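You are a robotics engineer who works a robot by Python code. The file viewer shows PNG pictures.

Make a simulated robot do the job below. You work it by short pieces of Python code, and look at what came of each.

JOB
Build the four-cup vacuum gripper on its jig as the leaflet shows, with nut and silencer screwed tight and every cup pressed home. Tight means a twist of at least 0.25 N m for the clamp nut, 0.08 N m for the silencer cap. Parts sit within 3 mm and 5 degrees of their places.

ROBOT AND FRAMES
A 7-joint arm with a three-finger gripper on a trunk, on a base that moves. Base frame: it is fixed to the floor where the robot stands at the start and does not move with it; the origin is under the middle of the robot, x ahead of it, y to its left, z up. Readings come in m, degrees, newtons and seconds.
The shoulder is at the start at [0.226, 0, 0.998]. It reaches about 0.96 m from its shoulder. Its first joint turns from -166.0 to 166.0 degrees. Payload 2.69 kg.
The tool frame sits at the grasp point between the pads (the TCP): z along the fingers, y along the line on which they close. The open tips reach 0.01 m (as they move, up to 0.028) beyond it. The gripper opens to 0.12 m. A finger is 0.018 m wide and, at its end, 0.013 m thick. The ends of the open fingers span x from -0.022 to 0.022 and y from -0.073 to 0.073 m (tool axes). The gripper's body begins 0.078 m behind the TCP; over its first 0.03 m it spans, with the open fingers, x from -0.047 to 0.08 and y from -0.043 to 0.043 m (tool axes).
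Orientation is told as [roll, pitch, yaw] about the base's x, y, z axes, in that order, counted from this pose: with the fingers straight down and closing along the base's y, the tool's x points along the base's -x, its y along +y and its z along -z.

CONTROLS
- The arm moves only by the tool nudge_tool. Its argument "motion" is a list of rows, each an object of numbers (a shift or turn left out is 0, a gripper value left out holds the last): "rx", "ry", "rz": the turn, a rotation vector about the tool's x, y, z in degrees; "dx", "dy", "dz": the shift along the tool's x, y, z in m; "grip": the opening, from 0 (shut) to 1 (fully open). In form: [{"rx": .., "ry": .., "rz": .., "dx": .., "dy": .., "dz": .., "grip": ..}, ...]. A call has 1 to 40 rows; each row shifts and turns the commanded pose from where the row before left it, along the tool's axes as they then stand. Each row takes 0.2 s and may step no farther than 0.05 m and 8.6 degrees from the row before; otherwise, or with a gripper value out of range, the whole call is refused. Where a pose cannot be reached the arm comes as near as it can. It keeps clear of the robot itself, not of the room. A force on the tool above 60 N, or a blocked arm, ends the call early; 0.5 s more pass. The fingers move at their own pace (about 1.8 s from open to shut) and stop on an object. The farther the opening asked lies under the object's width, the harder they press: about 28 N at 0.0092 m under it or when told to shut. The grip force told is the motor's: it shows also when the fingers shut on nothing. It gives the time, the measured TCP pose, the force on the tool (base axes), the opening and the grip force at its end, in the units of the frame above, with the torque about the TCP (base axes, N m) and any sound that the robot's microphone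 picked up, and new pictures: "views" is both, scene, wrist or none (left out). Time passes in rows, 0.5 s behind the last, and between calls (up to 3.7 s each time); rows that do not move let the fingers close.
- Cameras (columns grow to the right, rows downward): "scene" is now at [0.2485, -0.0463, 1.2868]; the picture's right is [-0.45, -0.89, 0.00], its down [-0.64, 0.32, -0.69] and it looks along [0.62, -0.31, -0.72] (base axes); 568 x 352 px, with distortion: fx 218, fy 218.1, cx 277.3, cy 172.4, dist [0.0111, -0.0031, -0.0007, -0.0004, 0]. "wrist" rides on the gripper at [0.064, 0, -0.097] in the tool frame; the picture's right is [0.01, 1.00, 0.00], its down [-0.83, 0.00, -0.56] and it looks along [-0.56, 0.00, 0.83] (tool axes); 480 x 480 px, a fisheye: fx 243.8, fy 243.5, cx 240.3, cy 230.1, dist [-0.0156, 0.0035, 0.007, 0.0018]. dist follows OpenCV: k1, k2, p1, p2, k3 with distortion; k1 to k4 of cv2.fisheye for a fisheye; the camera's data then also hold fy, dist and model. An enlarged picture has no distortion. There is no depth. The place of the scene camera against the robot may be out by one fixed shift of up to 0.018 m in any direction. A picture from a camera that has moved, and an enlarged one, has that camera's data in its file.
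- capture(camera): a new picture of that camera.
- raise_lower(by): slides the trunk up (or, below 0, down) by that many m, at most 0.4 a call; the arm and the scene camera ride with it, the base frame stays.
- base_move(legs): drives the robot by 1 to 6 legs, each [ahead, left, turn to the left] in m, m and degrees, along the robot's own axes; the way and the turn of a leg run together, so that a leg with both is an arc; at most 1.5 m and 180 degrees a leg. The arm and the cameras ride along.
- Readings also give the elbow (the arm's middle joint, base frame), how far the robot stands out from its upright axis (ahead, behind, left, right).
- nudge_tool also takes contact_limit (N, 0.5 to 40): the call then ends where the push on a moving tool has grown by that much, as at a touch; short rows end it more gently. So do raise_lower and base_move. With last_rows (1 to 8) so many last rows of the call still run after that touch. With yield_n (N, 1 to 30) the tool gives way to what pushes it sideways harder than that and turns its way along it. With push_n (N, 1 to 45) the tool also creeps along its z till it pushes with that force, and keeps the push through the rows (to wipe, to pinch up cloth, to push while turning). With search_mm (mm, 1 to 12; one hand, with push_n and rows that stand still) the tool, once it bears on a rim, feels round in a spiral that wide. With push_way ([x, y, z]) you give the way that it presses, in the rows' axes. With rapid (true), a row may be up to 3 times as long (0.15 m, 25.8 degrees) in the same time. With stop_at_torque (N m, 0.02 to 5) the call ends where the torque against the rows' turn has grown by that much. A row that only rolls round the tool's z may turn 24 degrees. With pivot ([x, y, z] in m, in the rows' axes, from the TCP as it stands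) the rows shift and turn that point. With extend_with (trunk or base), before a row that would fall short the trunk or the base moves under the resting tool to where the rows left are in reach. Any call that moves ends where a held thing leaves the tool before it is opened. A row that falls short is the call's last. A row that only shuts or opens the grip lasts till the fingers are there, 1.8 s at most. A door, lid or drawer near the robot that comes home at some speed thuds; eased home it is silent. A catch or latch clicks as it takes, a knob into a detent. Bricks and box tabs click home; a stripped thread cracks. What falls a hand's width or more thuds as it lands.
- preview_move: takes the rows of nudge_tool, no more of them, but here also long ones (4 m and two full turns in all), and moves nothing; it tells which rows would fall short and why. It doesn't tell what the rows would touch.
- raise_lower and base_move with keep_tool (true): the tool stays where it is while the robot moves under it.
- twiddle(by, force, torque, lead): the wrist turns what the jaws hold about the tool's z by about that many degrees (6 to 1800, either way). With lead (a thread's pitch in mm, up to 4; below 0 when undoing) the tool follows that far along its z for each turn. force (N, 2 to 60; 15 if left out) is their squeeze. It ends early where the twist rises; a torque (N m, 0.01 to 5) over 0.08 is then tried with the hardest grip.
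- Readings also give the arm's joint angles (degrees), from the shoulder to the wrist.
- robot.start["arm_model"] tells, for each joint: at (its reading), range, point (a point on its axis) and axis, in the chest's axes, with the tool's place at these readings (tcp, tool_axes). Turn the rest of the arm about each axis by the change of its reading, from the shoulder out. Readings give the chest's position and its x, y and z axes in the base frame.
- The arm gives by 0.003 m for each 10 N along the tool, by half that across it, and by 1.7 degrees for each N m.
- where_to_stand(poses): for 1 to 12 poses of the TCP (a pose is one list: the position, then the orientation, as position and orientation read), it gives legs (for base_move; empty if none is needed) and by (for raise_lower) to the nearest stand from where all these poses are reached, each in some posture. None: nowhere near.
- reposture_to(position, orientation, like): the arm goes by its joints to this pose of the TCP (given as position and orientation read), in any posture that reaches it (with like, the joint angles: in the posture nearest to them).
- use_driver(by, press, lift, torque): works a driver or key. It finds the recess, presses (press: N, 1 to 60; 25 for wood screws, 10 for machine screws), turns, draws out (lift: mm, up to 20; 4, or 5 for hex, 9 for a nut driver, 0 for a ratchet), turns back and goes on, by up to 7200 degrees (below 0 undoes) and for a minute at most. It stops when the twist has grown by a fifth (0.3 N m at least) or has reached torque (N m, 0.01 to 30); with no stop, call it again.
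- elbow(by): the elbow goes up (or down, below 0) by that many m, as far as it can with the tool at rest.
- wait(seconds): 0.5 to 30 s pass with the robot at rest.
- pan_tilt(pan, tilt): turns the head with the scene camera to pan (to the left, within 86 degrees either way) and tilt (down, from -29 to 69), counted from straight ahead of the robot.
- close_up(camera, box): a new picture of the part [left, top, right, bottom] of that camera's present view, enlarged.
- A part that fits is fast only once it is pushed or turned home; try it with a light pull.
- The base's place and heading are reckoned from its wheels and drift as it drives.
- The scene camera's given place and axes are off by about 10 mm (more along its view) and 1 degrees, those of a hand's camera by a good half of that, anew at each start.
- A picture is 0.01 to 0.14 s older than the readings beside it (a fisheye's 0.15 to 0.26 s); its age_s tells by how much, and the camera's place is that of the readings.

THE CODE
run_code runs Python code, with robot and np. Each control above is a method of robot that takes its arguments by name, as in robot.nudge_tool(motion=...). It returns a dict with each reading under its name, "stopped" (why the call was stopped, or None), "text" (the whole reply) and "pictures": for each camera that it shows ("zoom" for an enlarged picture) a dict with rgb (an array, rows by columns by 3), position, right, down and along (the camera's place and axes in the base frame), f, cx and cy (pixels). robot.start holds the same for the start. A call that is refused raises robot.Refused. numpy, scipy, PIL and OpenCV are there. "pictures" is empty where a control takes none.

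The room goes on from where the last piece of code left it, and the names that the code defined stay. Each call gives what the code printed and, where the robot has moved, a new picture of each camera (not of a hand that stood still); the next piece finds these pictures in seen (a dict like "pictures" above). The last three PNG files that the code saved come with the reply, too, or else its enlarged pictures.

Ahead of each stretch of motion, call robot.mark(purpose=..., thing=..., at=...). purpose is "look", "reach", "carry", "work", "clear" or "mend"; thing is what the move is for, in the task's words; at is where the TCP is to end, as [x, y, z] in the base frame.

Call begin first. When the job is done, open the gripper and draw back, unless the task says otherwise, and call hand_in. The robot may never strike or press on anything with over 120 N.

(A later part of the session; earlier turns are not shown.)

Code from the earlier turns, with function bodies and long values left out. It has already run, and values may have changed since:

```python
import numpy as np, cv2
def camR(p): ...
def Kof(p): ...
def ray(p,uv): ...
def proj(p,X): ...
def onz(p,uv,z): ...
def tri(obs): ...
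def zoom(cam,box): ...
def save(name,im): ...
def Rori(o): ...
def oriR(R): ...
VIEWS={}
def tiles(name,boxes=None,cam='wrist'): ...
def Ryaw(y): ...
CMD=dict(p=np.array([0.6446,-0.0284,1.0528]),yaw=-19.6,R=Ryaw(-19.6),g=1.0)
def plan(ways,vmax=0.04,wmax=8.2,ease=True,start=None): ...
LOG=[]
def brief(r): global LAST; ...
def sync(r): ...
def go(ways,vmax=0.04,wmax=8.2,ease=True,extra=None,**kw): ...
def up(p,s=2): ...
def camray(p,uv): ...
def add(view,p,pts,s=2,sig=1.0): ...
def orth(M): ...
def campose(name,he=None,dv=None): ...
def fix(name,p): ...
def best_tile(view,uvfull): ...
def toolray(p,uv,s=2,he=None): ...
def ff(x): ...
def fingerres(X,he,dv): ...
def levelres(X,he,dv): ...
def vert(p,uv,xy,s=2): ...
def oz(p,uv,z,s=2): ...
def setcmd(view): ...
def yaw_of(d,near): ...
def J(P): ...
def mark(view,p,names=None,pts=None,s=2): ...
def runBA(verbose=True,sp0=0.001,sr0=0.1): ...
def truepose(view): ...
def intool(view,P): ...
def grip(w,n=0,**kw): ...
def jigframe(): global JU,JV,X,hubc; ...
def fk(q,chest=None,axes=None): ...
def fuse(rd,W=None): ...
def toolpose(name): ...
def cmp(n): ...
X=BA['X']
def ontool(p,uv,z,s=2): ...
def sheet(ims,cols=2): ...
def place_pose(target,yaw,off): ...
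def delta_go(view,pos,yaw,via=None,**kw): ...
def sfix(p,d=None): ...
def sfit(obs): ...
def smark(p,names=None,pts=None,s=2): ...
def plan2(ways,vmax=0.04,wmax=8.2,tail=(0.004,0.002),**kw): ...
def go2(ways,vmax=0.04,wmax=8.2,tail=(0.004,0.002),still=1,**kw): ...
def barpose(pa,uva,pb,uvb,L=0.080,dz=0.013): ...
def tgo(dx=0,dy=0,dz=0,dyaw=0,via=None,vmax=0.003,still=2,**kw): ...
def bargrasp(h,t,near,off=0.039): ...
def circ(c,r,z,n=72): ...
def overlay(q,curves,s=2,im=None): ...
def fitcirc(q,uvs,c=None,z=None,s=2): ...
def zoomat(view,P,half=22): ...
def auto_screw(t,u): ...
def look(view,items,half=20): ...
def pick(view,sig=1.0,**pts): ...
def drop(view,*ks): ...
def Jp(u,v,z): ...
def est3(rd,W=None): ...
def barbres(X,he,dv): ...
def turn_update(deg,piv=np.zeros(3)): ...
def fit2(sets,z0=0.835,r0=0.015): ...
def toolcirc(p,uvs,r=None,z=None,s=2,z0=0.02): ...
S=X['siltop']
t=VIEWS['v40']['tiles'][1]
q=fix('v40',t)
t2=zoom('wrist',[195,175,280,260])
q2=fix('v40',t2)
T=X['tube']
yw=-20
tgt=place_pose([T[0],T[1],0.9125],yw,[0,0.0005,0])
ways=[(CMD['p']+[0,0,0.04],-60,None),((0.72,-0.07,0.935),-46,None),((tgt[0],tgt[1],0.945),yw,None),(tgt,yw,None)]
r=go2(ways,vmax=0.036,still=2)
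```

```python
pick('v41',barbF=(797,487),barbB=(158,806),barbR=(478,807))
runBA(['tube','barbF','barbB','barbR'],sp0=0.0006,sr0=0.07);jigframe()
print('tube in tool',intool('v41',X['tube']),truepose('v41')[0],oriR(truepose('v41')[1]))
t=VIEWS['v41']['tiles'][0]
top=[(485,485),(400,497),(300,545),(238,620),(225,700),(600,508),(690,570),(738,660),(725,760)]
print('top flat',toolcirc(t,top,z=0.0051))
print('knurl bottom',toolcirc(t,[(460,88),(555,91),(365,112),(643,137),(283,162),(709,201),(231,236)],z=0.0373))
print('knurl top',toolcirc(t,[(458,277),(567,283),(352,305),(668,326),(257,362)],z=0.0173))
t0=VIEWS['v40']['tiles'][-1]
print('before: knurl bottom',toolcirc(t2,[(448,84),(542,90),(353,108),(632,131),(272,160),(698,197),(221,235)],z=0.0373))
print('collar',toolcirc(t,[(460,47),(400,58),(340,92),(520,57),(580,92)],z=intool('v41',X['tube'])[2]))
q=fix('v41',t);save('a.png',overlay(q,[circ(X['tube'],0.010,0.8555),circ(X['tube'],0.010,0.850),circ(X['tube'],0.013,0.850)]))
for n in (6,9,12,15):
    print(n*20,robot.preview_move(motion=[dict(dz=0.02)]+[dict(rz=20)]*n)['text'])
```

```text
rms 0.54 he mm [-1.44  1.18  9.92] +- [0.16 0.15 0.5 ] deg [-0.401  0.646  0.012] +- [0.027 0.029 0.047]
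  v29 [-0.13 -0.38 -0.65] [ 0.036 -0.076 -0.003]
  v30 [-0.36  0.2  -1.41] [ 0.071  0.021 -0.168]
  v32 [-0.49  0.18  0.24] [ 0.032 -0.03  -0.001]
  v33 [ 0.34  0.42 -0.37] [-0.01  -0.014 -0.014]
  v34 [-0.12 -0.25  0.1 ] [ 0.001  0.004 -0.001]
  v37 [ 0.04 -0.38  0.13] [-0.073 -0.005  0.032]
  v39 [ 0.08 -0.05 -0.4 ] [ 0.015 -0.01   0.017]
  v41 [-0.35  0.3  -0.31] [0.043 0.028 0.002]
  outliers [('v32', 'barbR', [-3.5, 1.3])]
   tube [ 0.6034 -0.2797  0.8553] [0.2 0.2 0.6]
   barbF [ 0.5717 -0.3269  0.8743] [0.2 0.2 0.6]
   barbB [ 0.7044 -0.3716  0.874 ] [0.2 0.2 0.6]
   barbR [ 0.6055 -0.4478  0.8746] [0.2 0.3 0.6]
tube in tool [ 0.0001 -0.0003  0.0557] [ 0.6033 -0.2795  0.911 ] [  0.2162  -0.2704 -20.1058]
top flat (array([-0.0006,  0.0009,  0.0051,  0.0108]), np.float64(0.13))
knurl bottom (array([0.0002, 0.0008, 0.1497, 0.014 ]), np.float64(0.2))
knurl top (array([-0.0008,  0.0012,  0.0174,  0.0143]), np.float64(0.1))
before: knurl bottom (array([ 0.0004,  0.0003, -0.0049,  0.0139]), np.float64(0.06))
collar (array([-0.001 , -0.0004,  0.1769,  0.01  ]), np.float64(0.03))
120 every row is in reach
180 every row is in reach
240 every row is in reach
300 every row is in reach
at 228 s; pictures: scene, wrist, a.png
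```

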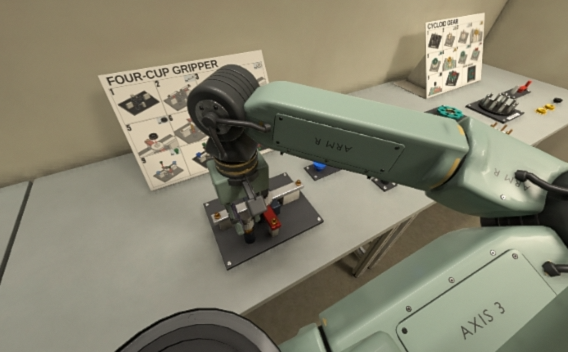

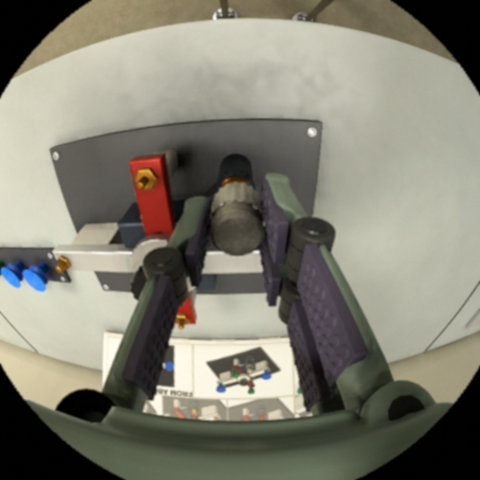

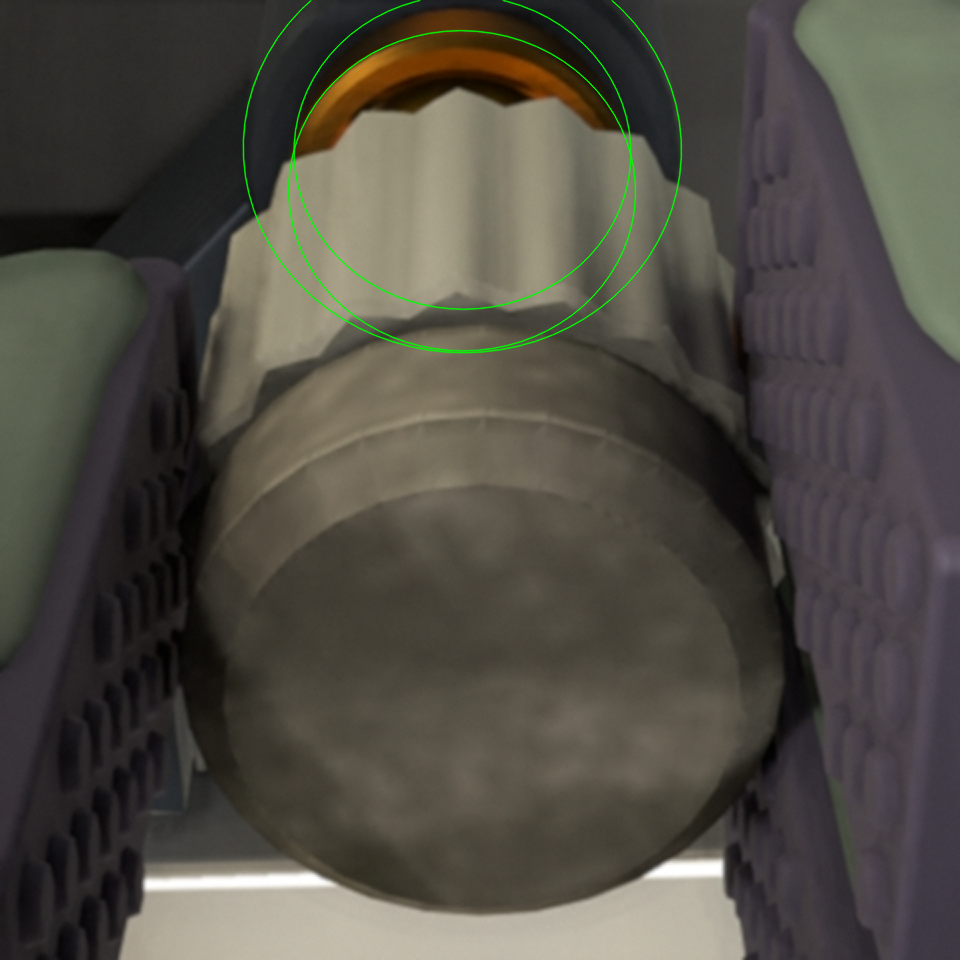

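```python
robot.mark(purpose='carry',thing='silencer cap',at=[0.6034,-0.2800,0.891])
r=tgo(dx=-0.0002,dy=-0.0012,dz=0.0225,via=0.2,vmax=0.0025,still=2,contact_limit=4)
tiles('v42',[[195,165,280,250],[180,130,300,250]])
save('a.png',up(VIEWS['v42']['tiles'][0],2))
save('b.png',look('v42',dict(scFL=None,scFR=None,scBR=None,barbF=None,barbB=None,barbR=None)))
```

```text
t 230.5 stop stopped in row 10: the force on the tool changed by as much as was asked; the commanded pose now lies on the row's line, as far along as the tool got pos [0.6027, -0.2814, 0.895] ori [0.3, -0.2, -20.1] F [-2.9, 1.7, 0.7] T [-0.01, 0.0, 0.0] open 0.0264 gf 28.0
   q [98.7, 101.6, -66.5, 142.1, -64.2, 94.4, -132.7] elbow [0.27, -0.417, 1.0881] cmd [ 0.603  -0.2813  0.8945] -20.0 chest z 0.9989
    {"joints allow a turn about the tool's z of": [50.0, -40.0], 'stops so far': 1, 'stopped in row 10': "the force on the tool changed by as much as was asked; the commanded pose now lies on the row's line, as far along as the tool got"}
   fused [ 0.6029 -0.2811  0.8945]
scFL [160. 160.]; scFR [480. 160.]; scBR [800. 160.]; barbF [160. 480.]; barbB [480. 480.]; barbR [800. 480.];
at 231 s; pictures: scene, wrist, a.png, b.png
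```

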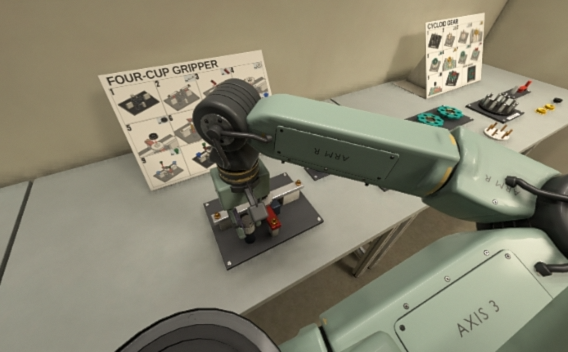

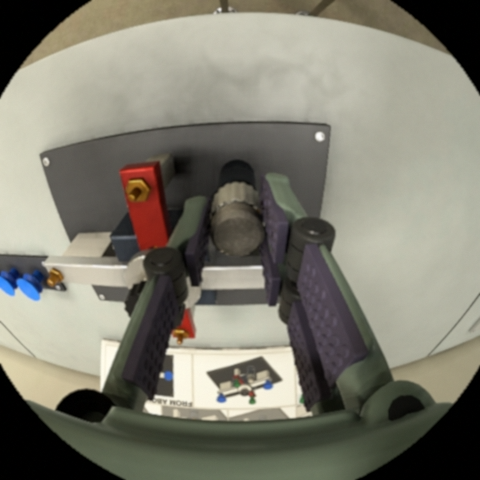

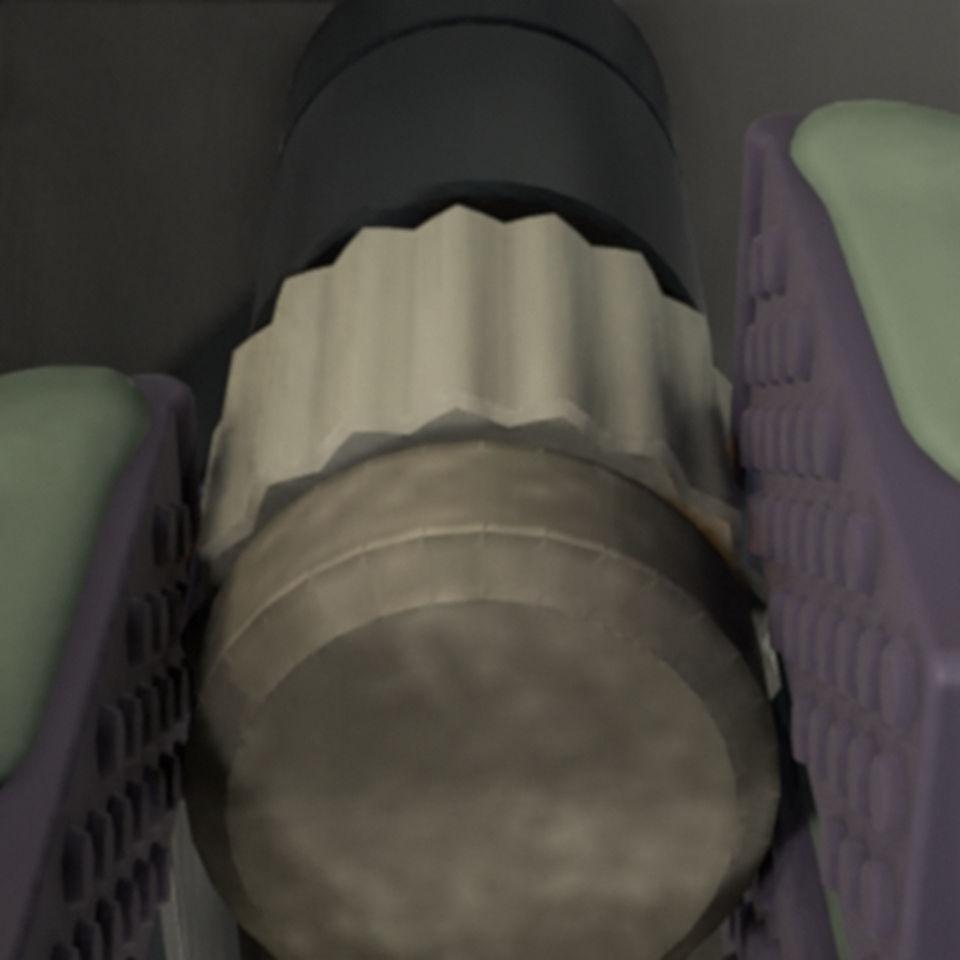

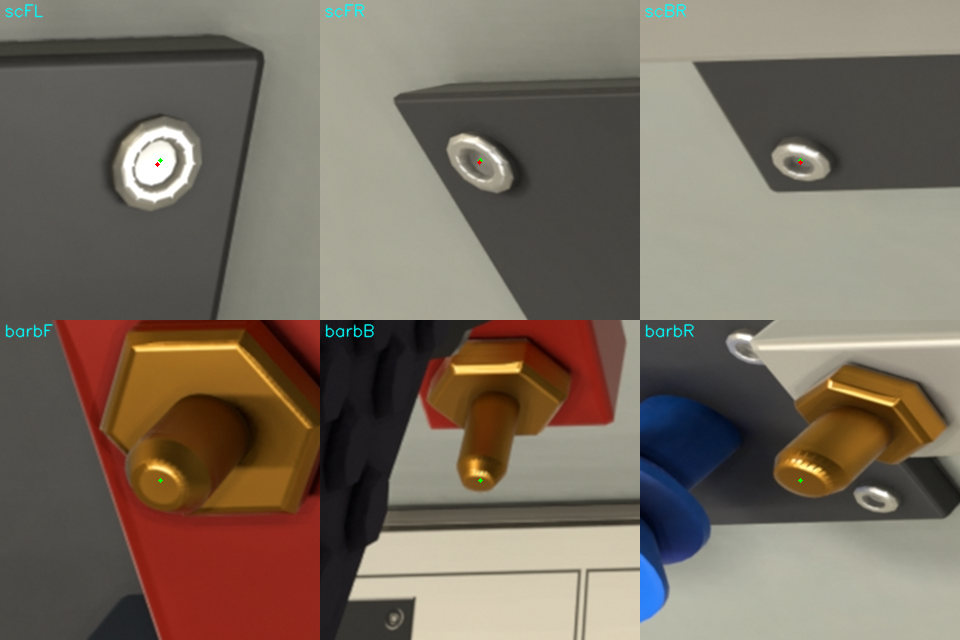

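```python
pick('v42',barbF=(156,485),barbB=(479,482),barbR=(800,482))
runBA(['tube'],sp0=0.0006,sr0=0.07);jigframe()
print('tube in tool',intool('v42',X['tube']),truepose('v42')[0],oriR(truepose('v42')[1]))
t=VIEWS['v42']['tiles'][0]
print('knurl bottom',toolcirc(t,[(459,204),(554,213),(365,227),(641,252),(286,280),(706,317),(233,351)],z=0.0373))
print('top flat',toolcirc(t,[(485,600),(400,613),(300,662),(238,745),(228,810),(600,622),(690,688),(735,775),(725,875)],z=0.0051))
print('shoulder',toolcirc(t,[(480,180),(400,195),(330,235),(560,193),(630,232),(690,300)],z=truepose('v42')[0][2]-0.850))
r=robot.wait(seconds=0.5) if False else None
z=zoom('scene',[225,210,275,255]);save('a.png',overlay(sfix(z),[circ(X['tube'],0.014,0.8555),circ(X['tube'],0.013,0.850)],s=2))
print(LOG[-1][1])
```

```text
rms 0.53 he mm [-1.43  1.19  9.92] +- [0.16 0.15 0.5 ] deg [-0.4    0.644  0.011] +- [0.027 0.028 0.047]
  v30 [-0.33  0.21 -1.4 ] [ 0.066  0.022 -0.166]
  v32 [-0.48  0.18  0.24] [ 0.031 -0.03   0.   ]
  v33 [ 0.35  0.39 -0.35] [-0.005 -0.013 -0.012]
  v34 [-0.1  -0.27  0.1 ] [ 0.001  0.004 -0.001]
  v37 [ 0.04 -0.4   0.13] [-0.073 -0.004  0.034]
  v39 [ 0.08 -0.07 -0.4 ] [ 0.015 -0.01   0.018]
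  v41 [-0.33  0.26 -0.3 ] [0.047 0.03  0.004]
  v42 [-0.19  0.31 -0.09] [-0.012 -0.008 -0.018]
  outliers [('v32', 'barbR', [-3.5, 1.3])]
   tube [ 0.6034 -0.2797  0.8553] [0.2 0.2 0.6]
tube in tool [0.0001 0.0009 0.039 ] [ 0.6031 -0.2807  0.8943] [  0.2558  -0.1407 -20.0955]
knurl bottom (array([ 0.0002,  0.0008, -0.0049,  0.014 ]), np.float64(0.05))
top flat (array([-0.0006,  0.001 ,  0.0051,  0.0108]), np.float64(0.1))
shoulder (array([0.0002, 0.0009, 0.0978, 0.0124]), np.float64(0.07))
{'stopped': "stopped in row 10: the force on the tool changed by as much as was asked; the commanded pose now lies on the row's line, as far along as the tool got", 'clock': 230.5, 'position': [0.6027, -0.2814, 0.895], 'orientation': [0.3, -0.2, -20.1], 'ft_force': [-2.9, 1.7, 0.7], 'ft_torque': [-0.01, 0.0, 0.0], 'opening': 0.0264, 'grip_force': 28.0, 'joint angles': [98.7, 101.6, -66.5, 142.1, -64.2, 94.4, -132.7], 'elbow': [0.27, -0.417, 1.0881], "joints allow a turn about the tool's z of": [50.0, -40.0], 'trunk travel left (down, up)': [-0.577, 0.036], 'robot x, y, heading': [0.1943, -0.0202, -19.8], 'stands out': [0.524, 0.306, 0.306, 0.426], 'chest position': [0.3126, -0.0609, 0.9989], 'chest axes': [[0.9418, -0.3361, 0.0002], [0.3361, 0.9418, -0.0001], [-0.0001, 0.0001, 1.0]], 'head pan, tilt': [-26.6, 46.0], 'stops so far': 1, 'stopped in row 10': "the force on the tool changed by as much as was asked; the commanded pose now lies on the row's line, as far along as the tool got"}
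at 231 s; pictures: a.png
```

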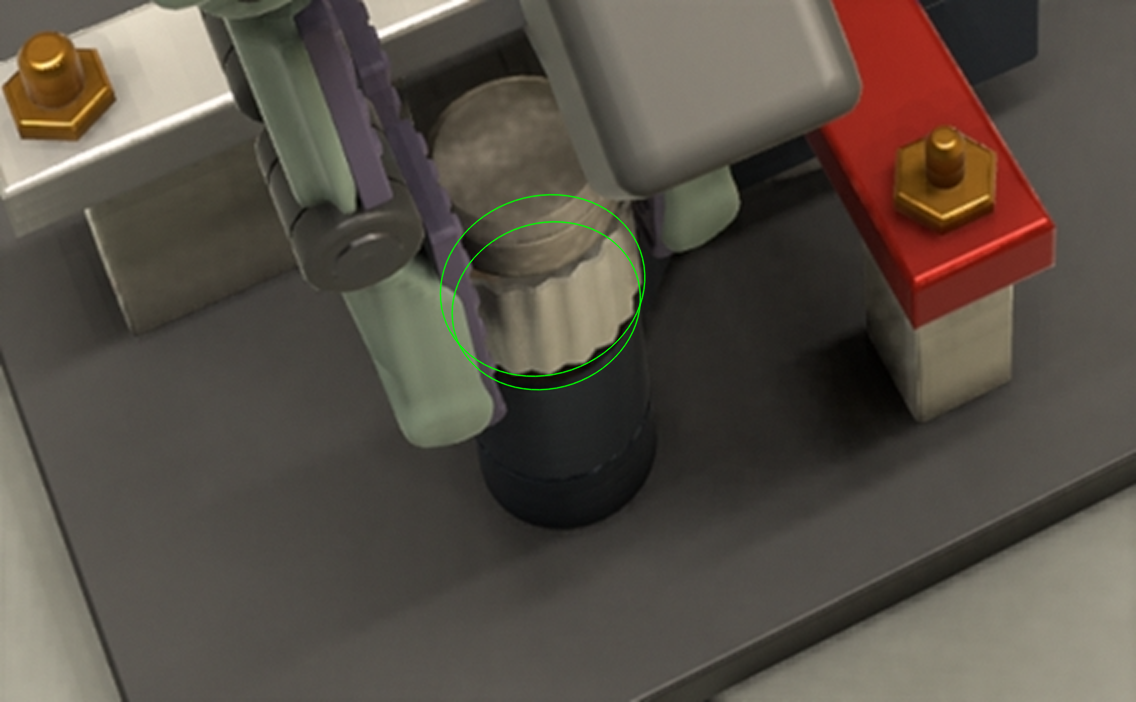

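```python
for c,l in LOG[-26:]:
    print(l['clock'],l['position'],l['orientation'][2],l['opening'],l["joints allow a turn about the tool's z of"],l['joint angles'],l['elbow'],(l['stopped'] or '')[:90],{k:v for k,v in l.items() if k not in robot.start and k not in ('mean force','stops so far',"joints allow a turn about the tool's z of") and not k.startswith('stopped')})
```

```text
62.0 [0.9699, -0.0282, 0.8365] -18.7 0.0224 [300.0, -50.0] [13.2, 101.1, -93.3, 74.3, -78.3, 89.8, -120.2] [0.6743, -0.2404, 1.0654]  {}
65.9 [0.6391, -0.3509, 0.9218] -18.8 0.0224 [60.0, -30.0] [87.0, 102.2, -71.6, 119.9, -69.9, 99.2, -144.5] [0.2906, -0.4218, 1.0852]  {}
68.5 [0.6377, -0.3497, 0.8986] -18.8 0.0224 [90.0, -30.0] [87.4, 100.5, -74.1, 121.8, -72.6, 97.6, -143.9] [0.2896, -0.4206, 1.0735] stopped in row 11: the force on the tool changed by as much as was asked; the commanded po {}
69.3 [0.6377, -0.3495, 0.8989] -18.8 0.035 [90.0, -30.0] [87.4, 100.5, -74.1, 121.8, -72.5, 97.6, -143.9] [0.2896, -0.4206, 1.0735]  {}
70.6 [0.6376, -0.3488, 0.9338] -18.8 0.0583 [60.0, -30.0] [86.9, 102.9, -70.0, 119.4, -68.6, 100.4, -144.3] [0.2919, -0.4196, 1.0929]  {}
Traceback (most recent call last):
  File "code111", line 2, in <module>
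    print(l['clock'],l['position'],l['orientation'][2],l['opening'],l["joints allow a turn about the tool's z of"],l['joint angles'],l['elbow'],(l['stopped'] or '')[:90],{k:v for k,v in l.items() if k not in robot.start and k not in ('mean force','stops so far',"joints allow a turn about the tool's z of") and not k.startswith('stopped')})
                                                                    ~^^^^^^^^^^^^^^^^^^^^^^^^^^^^^^^^^^^^^^^^^^^^^
KeyError: "joints allow a turn about the tool's z of"
at 231 s; pictures: none, as the robot has not moved
```

```python
K="joints allow a turn about the tool's z of"
for c,l in LOG[-21:]:
    print(l['clock'],l['position'],l['orientation'][2],l['opening'],l.get(K),l['joint angles'],l['elbow'],l['ft_force'],l['ft_torque'],(l['stopped'] or '')[:140],{k:v for k,v in l.items() if k not in robot.start and k not in ('mean force','stops so far',K) and not k.startswith('stopped')})
```

```text
71.7 [0.6863, -0.3663, 0.9361] -18.8 0.0583 None [86.9, 102.9, -70.0, 119.4, -68.6, 100.4, -144.3] [0.3392, -0.4406, 1.0905] [-0.4, -0.5, -0.1] [-0.01, -0.03, -0.02]  {}
76.0 [1.0992, -0.0479, 0.8461] -18.8 0.0583 [310.0, -30.0] [-2.5, 100.0, -96.7, 42.0, -78.4, 92.9, -136.7] [0.7569, -0.1646, 1.0577] [-0.2, -0.4, -0.2] [0.0, 0.03, -0.02]  {}
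77.0 [1.0975, -0.0469, 0.8327] -18.8 0.0583 [310.0, -30.0] [-1.7, 98.9, -97.0, 44.0, -78.8, 91.5, -135.7] [0.7594, -0.1721, 1.0494] [0.9, -0.1, 0.2] [0.03, 0.01, 0.04]  {}
78.0 [1.0975, -0.0468, 0.8326] -18.7 0.0392 [310.0, -30.0] [-1.7, 98.9, -97.0, 44.0, -78.8, 91.5, -135.7] [0.7594, -0.1721, 1.0494] [-0.3, 1.2, 0.1] [0.03, 0.05, -0.02]  {}
82.6 [0.6397, -0.35, 0.9178] -18.7 0.0392 [60.0, -30.0] [94.7, 101.0, -68.4, 128.4, -67.8, 99.4, -143.3] [0.2924, -0.4296, 1.0803] [-0.9, 0.0, 0.9] [-0.01, -0.03, -0.02]  {}
84.2 [0.6372, -0.3484, 0.9145] -18.7 0.0392 [70.0, -30.0] [95.1, 100.5, -68.8, 129.1, -68.4, 99.1, -143.3] [0.2898, -0.4263, 1.0813] [2.2, -1.7, 0.7] [-0.01, -0.06, 0.03] stopped in row 6: the force on the tool changed by as much as was asked; the commanded pose now lies on the row's line, as far along as the  {}
88.5 [0.639, -0.351, 0.9152] 101.4 0.0392 [0.0, -270.0] [99.3, 114.3, -74.6, 128.6, -62.0, 86.2, 90.8] [0.2821, -0.3969, 1.1559] [0.0, -1.5, 0.9] [-0.01, 0.0, -0.03] stopped in row 19: the arm was blocked (arm near the robot's body); the commanded pose is now the measured one {}
91.2 [0.6386, -0.3493, 0.915] -88.6 0.0482 [60.0, -100.0] [94.7, 100.8, -68.9, 128.7, -68.2, 99.3, -73.3] [0.2907, -0.4303, 1.0783] [-0.1, 0.1, 0.0] [-0.01, 0.0, 0.0]  {}
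157.0 [0.6387, -0.3506, 0.9116] -139.2 0.0579 None [94.2, 98.6, -68.7, 129.1, -69.7, 100.5, -22.0] [0.2923, -0.4305, 1.0705] [0.6, -0.5, 0.9] [0.02, 0.01, 0.01]  {'fingers rolled': 710.0, 'strokes': 8}
203.8 [0.6381, -0.3505, 0.911] -75.4 0.0579 None [90.2, 88.9, -64.2, 129.2, -74.0, 110.2, -82.6] [0.3177, -0.4435, 1.0116] [-1.0, 0.6, -0.4] [0.0, 0.0, 0.04] the twist at the wrist rose to the torque asked for {'fingers rolled': 524.0, 'strokes': 5}
207.1 [0.4555, -0.6746, 0.8818] -110.1 0.034 [240.0, -50.0] [106.8, 99.4, -83.7, 80.9, -81.6, 97.6, -114.4] [0.226, -0.4025, 1.0638] [0.4, 0.9, 0.3] [-0.02, 0.02, -0.02]  {}
208.4 [0.4612, -0.6673, 0.8652] -110.0 0.034 [260.0, -60.0] [107.2, 98.1, -84.6, 83.4, -82.4, 96.2, -112.6] [0.2198, -0.4019, 1.058] [0.7, 0.0, 0.1] [0.0, -0.04, 0.0]  {}
209.7 [0.4575, -0.6703, 0.8644] -110.1 0.0126 [260.0, -50.0] [107.3, 98.1, -84.7, 82.9, -82.5, 96.3, -113.2] [0.2198, -0.4019, 1.058] [0.3, -0.1, 0.1] [-0.01, 0.01, -0.04]  {}
214.1 [0.6022, -0.2796, 0.9223] -110.1 0.0126 [10.0, -140.0] [101.1, 108.1, -64.1, 140.5, -58.7, 91.3, -45.5] [0.266, -0.4026, 1.1322] [-0.5, -0.3, 0.4] [-0.04, 0.02, -0.04]  {}
217.1 [0.6031, -0.2797, 0.8866] -110.0 0.0126 [30.0, -130.0] [100.5, 106.3, -70.2, 143.3, -64.6, 88.2, -44.4] [0.2641, -0.4076, 1.1187] [-0.3, 0.1, -0.5] [-0.02, 0.02, -0.03]  {}
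218.7 [0.6038, -0.2791, 0.8847] -110.1 0.0126 [30.0, -130.0] [100.5, 106.3, -70.3, 143.3, -64.7, 88.2, -44.3] [0.2633, -0.4074, 1.116] [-0.8, -0.8, 0.0] [-0.02, 0.02, 0.0] stopped in row 5: the force on the tool changed by as much as was asked; the commanded pose now lies on the row's line, as far along as the  {}
219.4 [0.6034, -0.2789, 0.8851] -110.1 0.0255 [30.0, -130.0] [100.5, 106.3, -70.2, 143.4, -64.6, 88.2, -44.3] [0.265, -0.4054, 1.1161] [-0.4, 1.2, 0.6] [-0.01, 0.0, -0.02]  {}
223.1 [0.7907, 0.0431, 0.8377] -60.0 0.0454 [220.0, -130.0] [22.7, 104.0, -86.8, 121.7, -76.6, 85.3, -40.9] [0.6915, -0.3017, 1.0942] [0.6, 0.0, 0.5] [-0.04, -0.01, -0.01]  {}
224.1 [0.7907, 0.0431, 0.8377] -60.0 0.0264 [220.0, -130.0] [22.8, 104.0, -86.8, 121.7, -76.6, 85.2, -40.9] [0.6915, -0.3017, 1.0942] [-0.1, -0.6, -0.1] [-0.02, 0.03, 0.0]  {}
228.0 [0.6041, -0.2802, 0.9118] -20.1 0.0264 [40.0, -50.0] [98.7, 102.9, -63.7, 141.0, -61.5, 95.3, -132.8] [0.2701, -0.416, 1.0963] [0.5, 0.9, 0.4] [0.03, -0.01, 0.02]  {}
230.5 [0.6027, -0.2814, 0.895] -20.1 0.0264 [50.0, -40.0] [98.7, 101.6, -66.5, 142.1, -64.2, 94.4, -132.7] [0.27, -0.417, 1.0881] [-2.9, 1.7, 0.7] [-0.01, 0.0, 0.0] stopped in row 10: the force on the tool changed by as much as was asked; the commanded pose now lies on the row's line, as far along as the {}
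at 231 s; pictures: none, as the robot has not moved
```

```python
robot.mark(purpose='work',thing='silencer cap',at=[0.6034,-0.2797,0.892])
piv=np.array([0.0001,0.0009,0.0])
rows=[dict(rz=a) for a in (8,16,20,20,20,20,20,16,10)]+[{}]
print(robot.preview_move(motion=rows)['text'])
r=robot.nudge_tool(motion=rows,pivot=piv.tolist(),push_n=4,stop_at_torque=0.12)
turn_update(150,piv)
if r['stopped']: sync(r)
CMD['p'][2]=fuse(r)[0][2]
brief(r)
tiles('v43',[[195,165,280,250],[180,130,300,250]])
save('a.png',up(VIEWS['v43']['tiles'][0],2))
save('b.png',look('v43',dict(scFL=None,scFR=None,scBL=None,scBR=None,barbL=None,barbF=None,barbB=None,barbR=None)))
```

```text
every row is in reach
t 232.2 stop stopped in row 6: the arm was blocked (arm near the robot's body); the commanded pose is now the measured one pos [0.6029, -0.2796, 0.8942] ori [0.2, 0.1, -92.2] F [-1.1, 0.5, -0.5] T [0.0, -0.05, 0.04] open 0.0264 gf 27.8
   q [103.5, 113.1, -69.1, 142.4, -59.9, 83.5, -65.9] elbow [0.2608, -0.3865, 1.153] cmd [ 0.6029 -0.2796  0.894 ] -92.2 chest z 0.9987
    {"joints allow a turn about the tool's z of": [0.0, -120.0], 'stops so far': 2, 'stopped in row 6': "the arm was blocked (arm near the robot's body); the commanded pose is now the measured one"}
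scFL [160. 160.]; scFR [480. 160.]; scBL [800. 160.]; scBR [160. 480.]; barbL [480. 480.]; barbF [800. 480.]; barbB [160. 800.]; barbR [480. 800.];
at 232 s; pictures: scene, wrist, a.png, b.png
```

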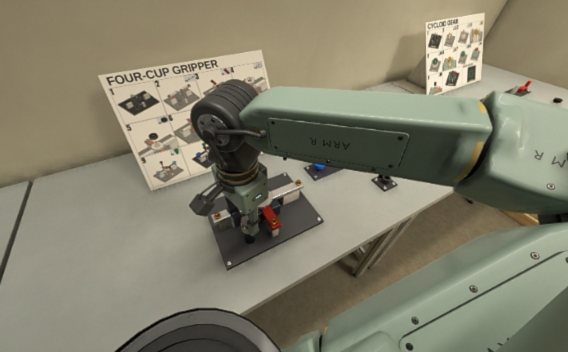

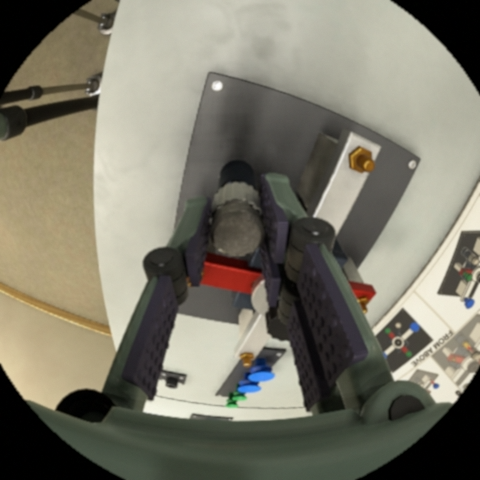

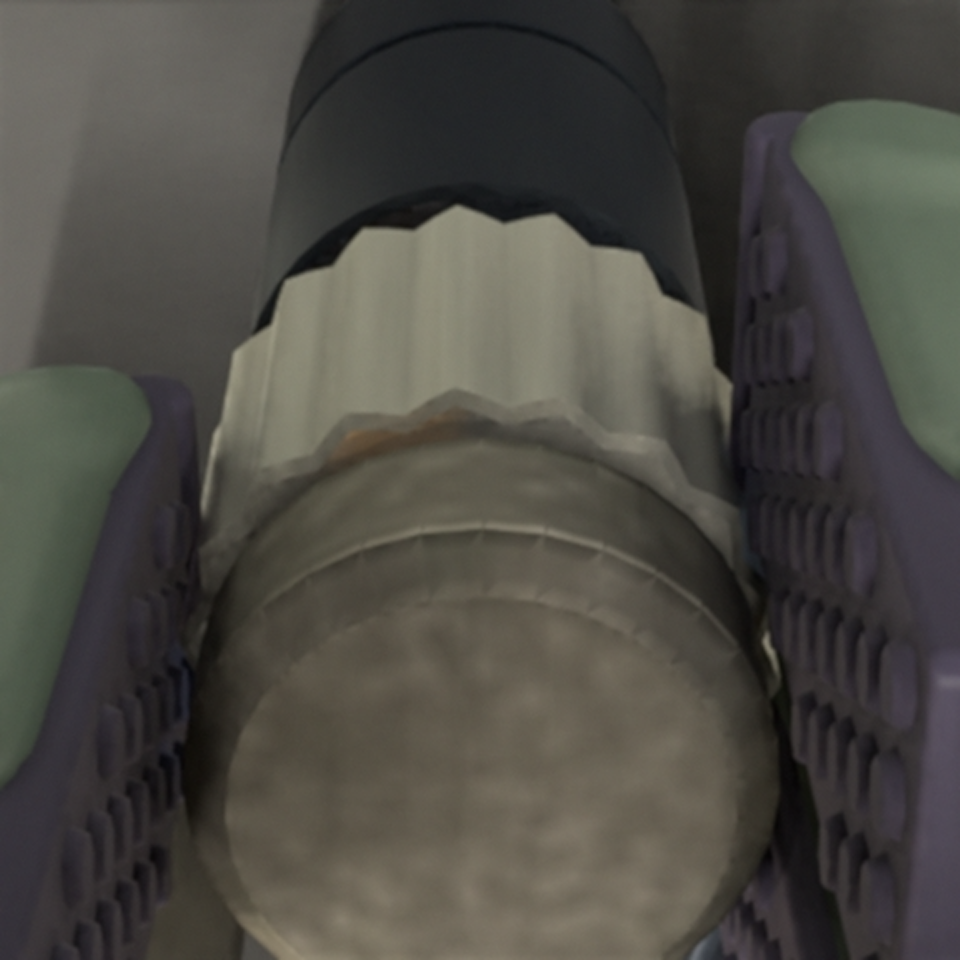

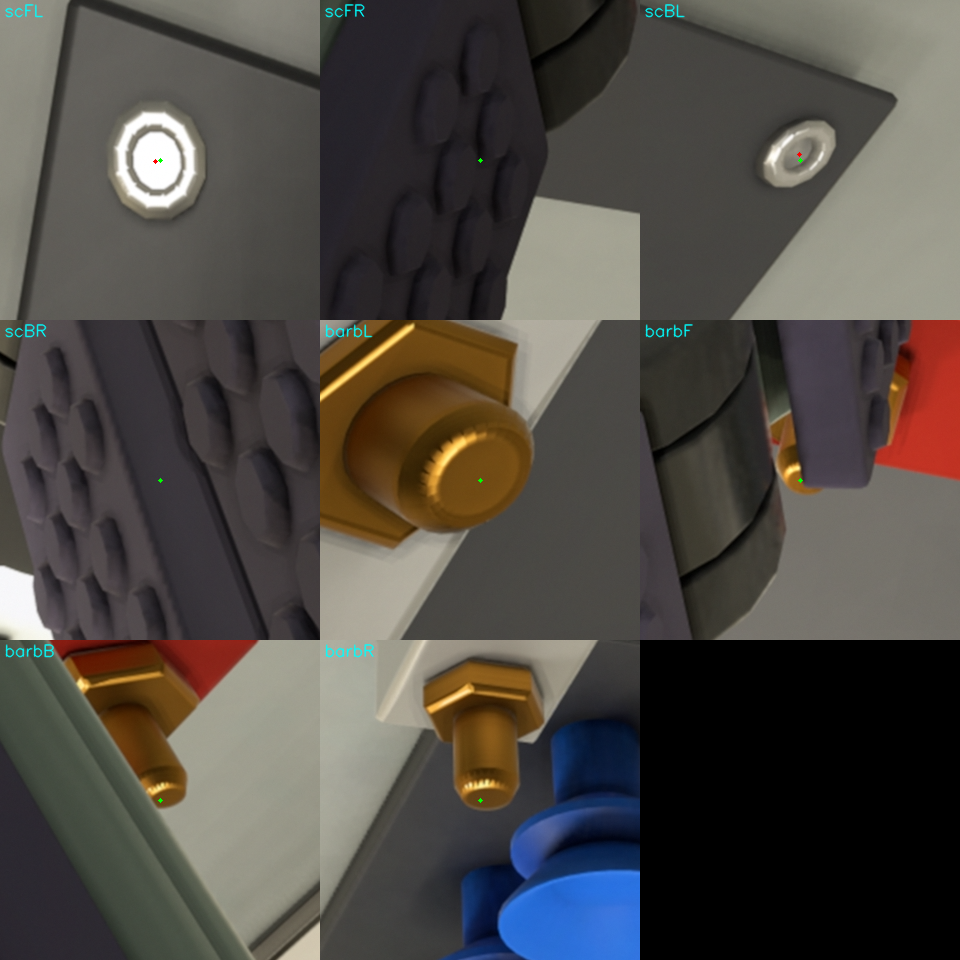

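```python
robot.mark(purpose='mend',thing='silencer cap',at=[0.6034,-0.2797,0.894])
r=grip(0.036)
r=robot.elbow(by=-0.14);brief(r)
tiles('v44',[[195,165,280,250],[180,130,300,250]])
save('a.png',up(VIEWS['v44']['tiles'][0],2))
save('b.png',look('v44',dict(scFL=None,scBL=None,barbL=None,barbF=None,barbB=None,barbR=None)))
```

```text
t 232.8 stop None pos [0.6035, -0.2808, 0.895] ori [0.2, 0.1, -92.3] F [0.5, 0.5, 0.2] T [-0.02, 0.04, 0.01] open 0.0366 gf 0.1
   q [103.4, 113.1, -69.2, 142.2, -60.0, 83.5, -66.0] elbow [0.2608, -0.3865, 1.153] cmd [ 0.6029 -0.2796  0.894 ] -92.2 chest z 0.9988
    {'mean force': [0.05, 0.02, -0.2], "joints allow a turn about the tool's z of": [0.0, -120.0], 'stops so far': 2}
t 234.1 stop None pos [0.6032, -0.2807, 0.8943] ori [0.3, 0.1, -92.3] F [0.4, 0.2, 0.3] T [0.0, -0.01, -0.01] open 0.0366 gf 0.2
   q [93.7, 91.1, -62.9, 142.3, -67.4, 104.9, -55.4] elbow [0.2952, -0.4374, 1.0202] cmd [ 0.6029 -0.2796  0.894 ] -92.2 chest z 0.998
    {'stops so far': 2}
scFL [160. 160.]; scBL [480. 160.]; barbL [800. 160.]; barbF [160. 480.]; barbB [480. 480.]; barbR [800. 480.];
at 234 s; pictures: scene, wrist, a.png, b.png
```

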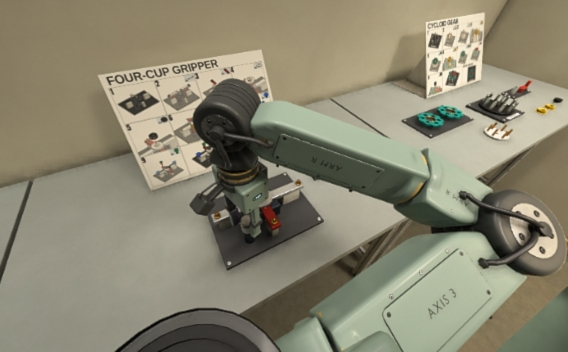

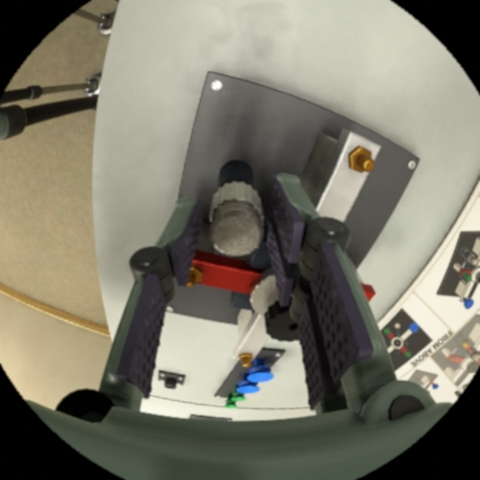

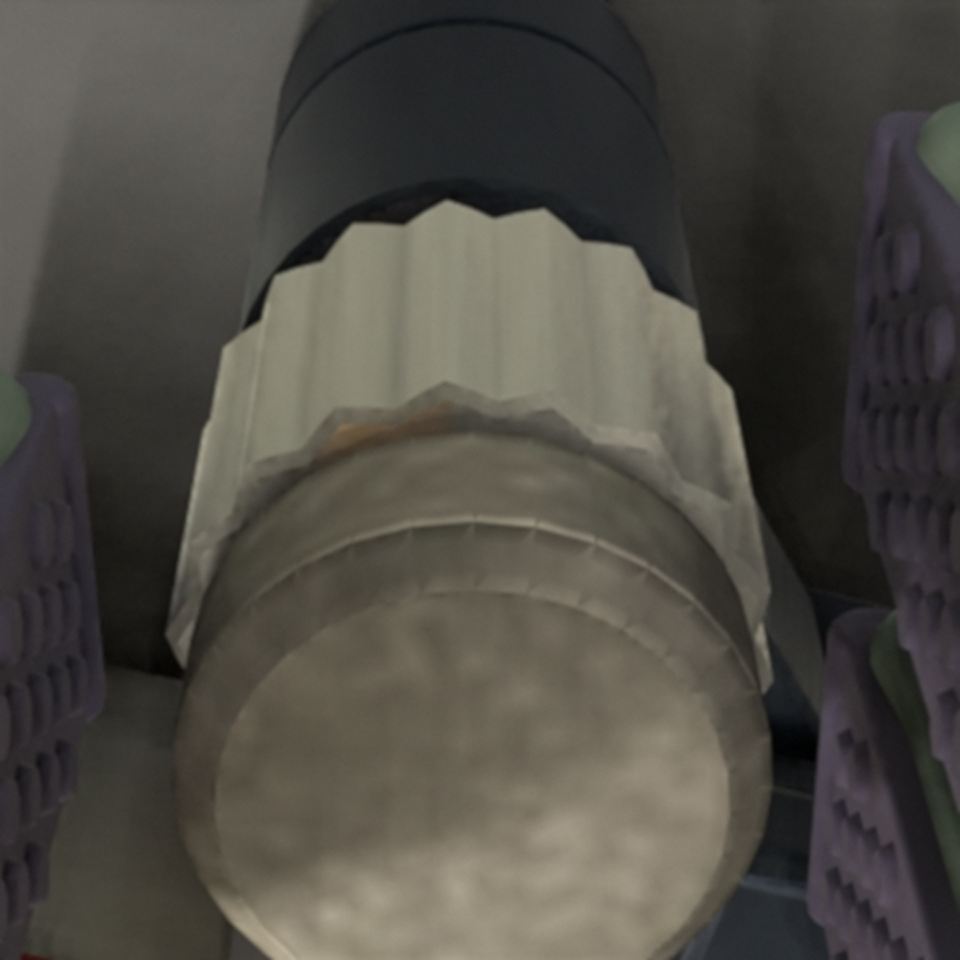

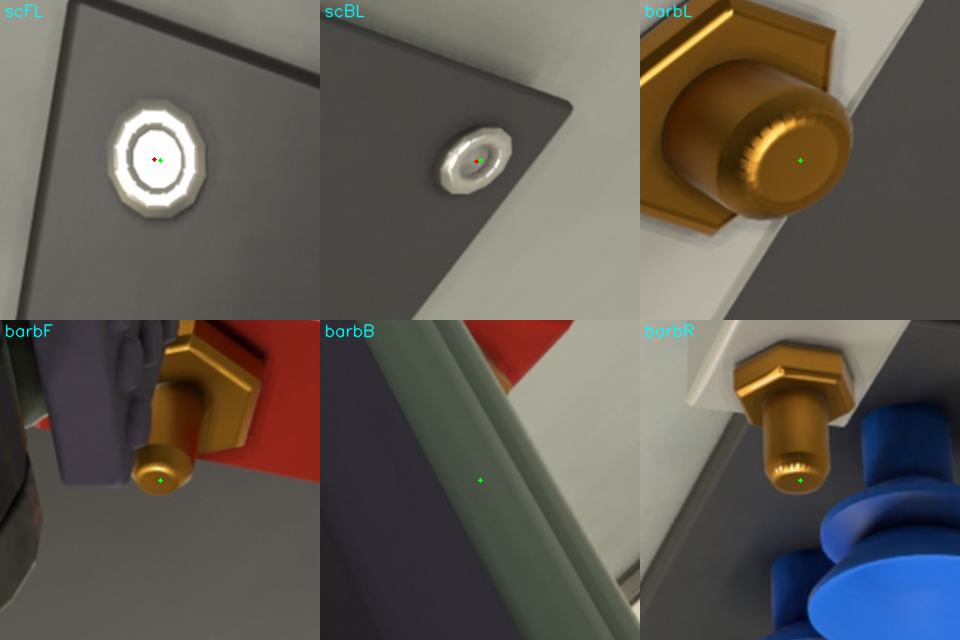

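```python
pick('v44',barbL=(797,161),barbF=(159,481),barbR=(797,481))
runBA(['tube'],sp0=0.0006,sr0=0.07);jigframe()
print('tube in tool',intool('v44',X['tube']),truepose('v44')[0])
t=VIEWS['v44']['tiles'][0]
print('knurl bottom',toolcirc(t,[(449,199),(544,208),(353,223),(632,248),(274,275),(697,312),(222,347)],r=0.014))
robot.mark(purpose='work',thing='silencer cap',at=[0.6034,-0.2797,0.890])
r=robot.twiddle(by=1800,force=15,torque=0.14,lead=1.1);print(r['text']);sync(r);brief(r)
tiles('v45',[[195,165,280,250],[180,130,300,250]])
save('a.png',up(VIEWS['v45']['tiles'][0],2))
save('b.png',look('v45',dict(scFL=None,scFR=None,scBL=None,scBR=None,barbL=None,barbF=None,barbB=None,barbR=None)))
```

```text
rms 0.54 he mm [-1.43  1.19  9.92] +- [0.16 0.15 0.5 ] deg [-0.407  0.647  0.015] +- [0.026 0.027 0.047]
  v33 [ 0.34  0.39 -0.38] [-0.011 -0.003 -0.008]
  v34 [-0.12 -0.25  0.09] [ 0.001  0.004 -0.001]
  v37 [ 0.01 -0.39  0.14] [-0.068  0.005  0.041]
  v39 [ 0.03 -0.05 -0.4 ] [ 0.015 -0.007  0.027]
  v41 [-0.35  0.27 -0.3 ] [0.04  0.035 0.01 ]
  v42 [-0.21  0.32 -0.09] [-0.02  -0.003 -0.011]
  v43 [ 0.14 -0.07  0.16] [-0.001 -0.009 -0.189]
  v44 [ 0.17  0.01 -0.13] [-0.006 -0.082  0.022]
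  outliers [('v32', 'barbR', [-3.5, 1.3])]
   tube [ 0.6034 -0.2797  0.8553] [0.2 0.2 0.6]
tube in tool [0.0004 0.0002 0.0384] [ 0.6029 -0.2801  0.8937]
knurl bottom (array([0.0005, 0.0003, 0.0371, 0.014 ]), np.float64(0.02))
clock: 302.4
position: [0.6043, -0.2788, 0.891]
orientation: [0.7, -0.1, 177.2]
ft_force: [-0.1, 0.8, -1.2]
mean force: [0.0, -0.34, -0.13]
ft_torque: [0.0, -0.04, 0.0]
opening: 0.0394
grip_force: 0.0
joint angles: [100.4, 107.9, -69.2, 143.1, -63.6, 88.0, 28.6]
elbow: [0.2687, -0.4026, 1.1233]
trunk travel left (down, up): [-0.58, 0.034]
robot x, y, heading: [0.1943, -0.0202, -19.8]
stands out: [0.559, 0.306, 0.306, 0.417]
chest position: [0.3136, -0.0617, 1.0022]
chest axes: [[0.9418, -0.3361, 0.0], [0.3361, 0.9418, 0.0], [0.0, 0.0, 1.0]]
head pan, tilt: [-26.6, 46.0]
stops so far: 2
fingers rolled: 990.0
strokes: 7
t 302.4 stop None pos [0.6043, -0.2788, 0.891] ori [0.7, -0.1, 177.2] F [-0.1, 0.8, -1.2] T [0.0, -0.04, 0.0] open 0.0394 gf 0.0
   q [100.4, 107.9, -69.2, 143.1, -63.6, 88.0, 28.6] elbow [0.2687, -0.4026, 1.1233] cmd [ 0.6043 -0.2788  0.891 ] -182.8 chest z 1.0022
    {'mean force': [0.0, -0.34, -0.13], 'stops so far': 2, 'fingers rolled': 990.0, 'strokes': 7}
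scFL [160. 160.]; scFR [480. 160.]; scBL out
scBR [800. 247.]; barbL [160. 480.]; barbF [480. 480.]; barbB [765. 480.]; barbR [160. 800.];
at 302 s; pictures: scene, wrist, a.png, b.png
```

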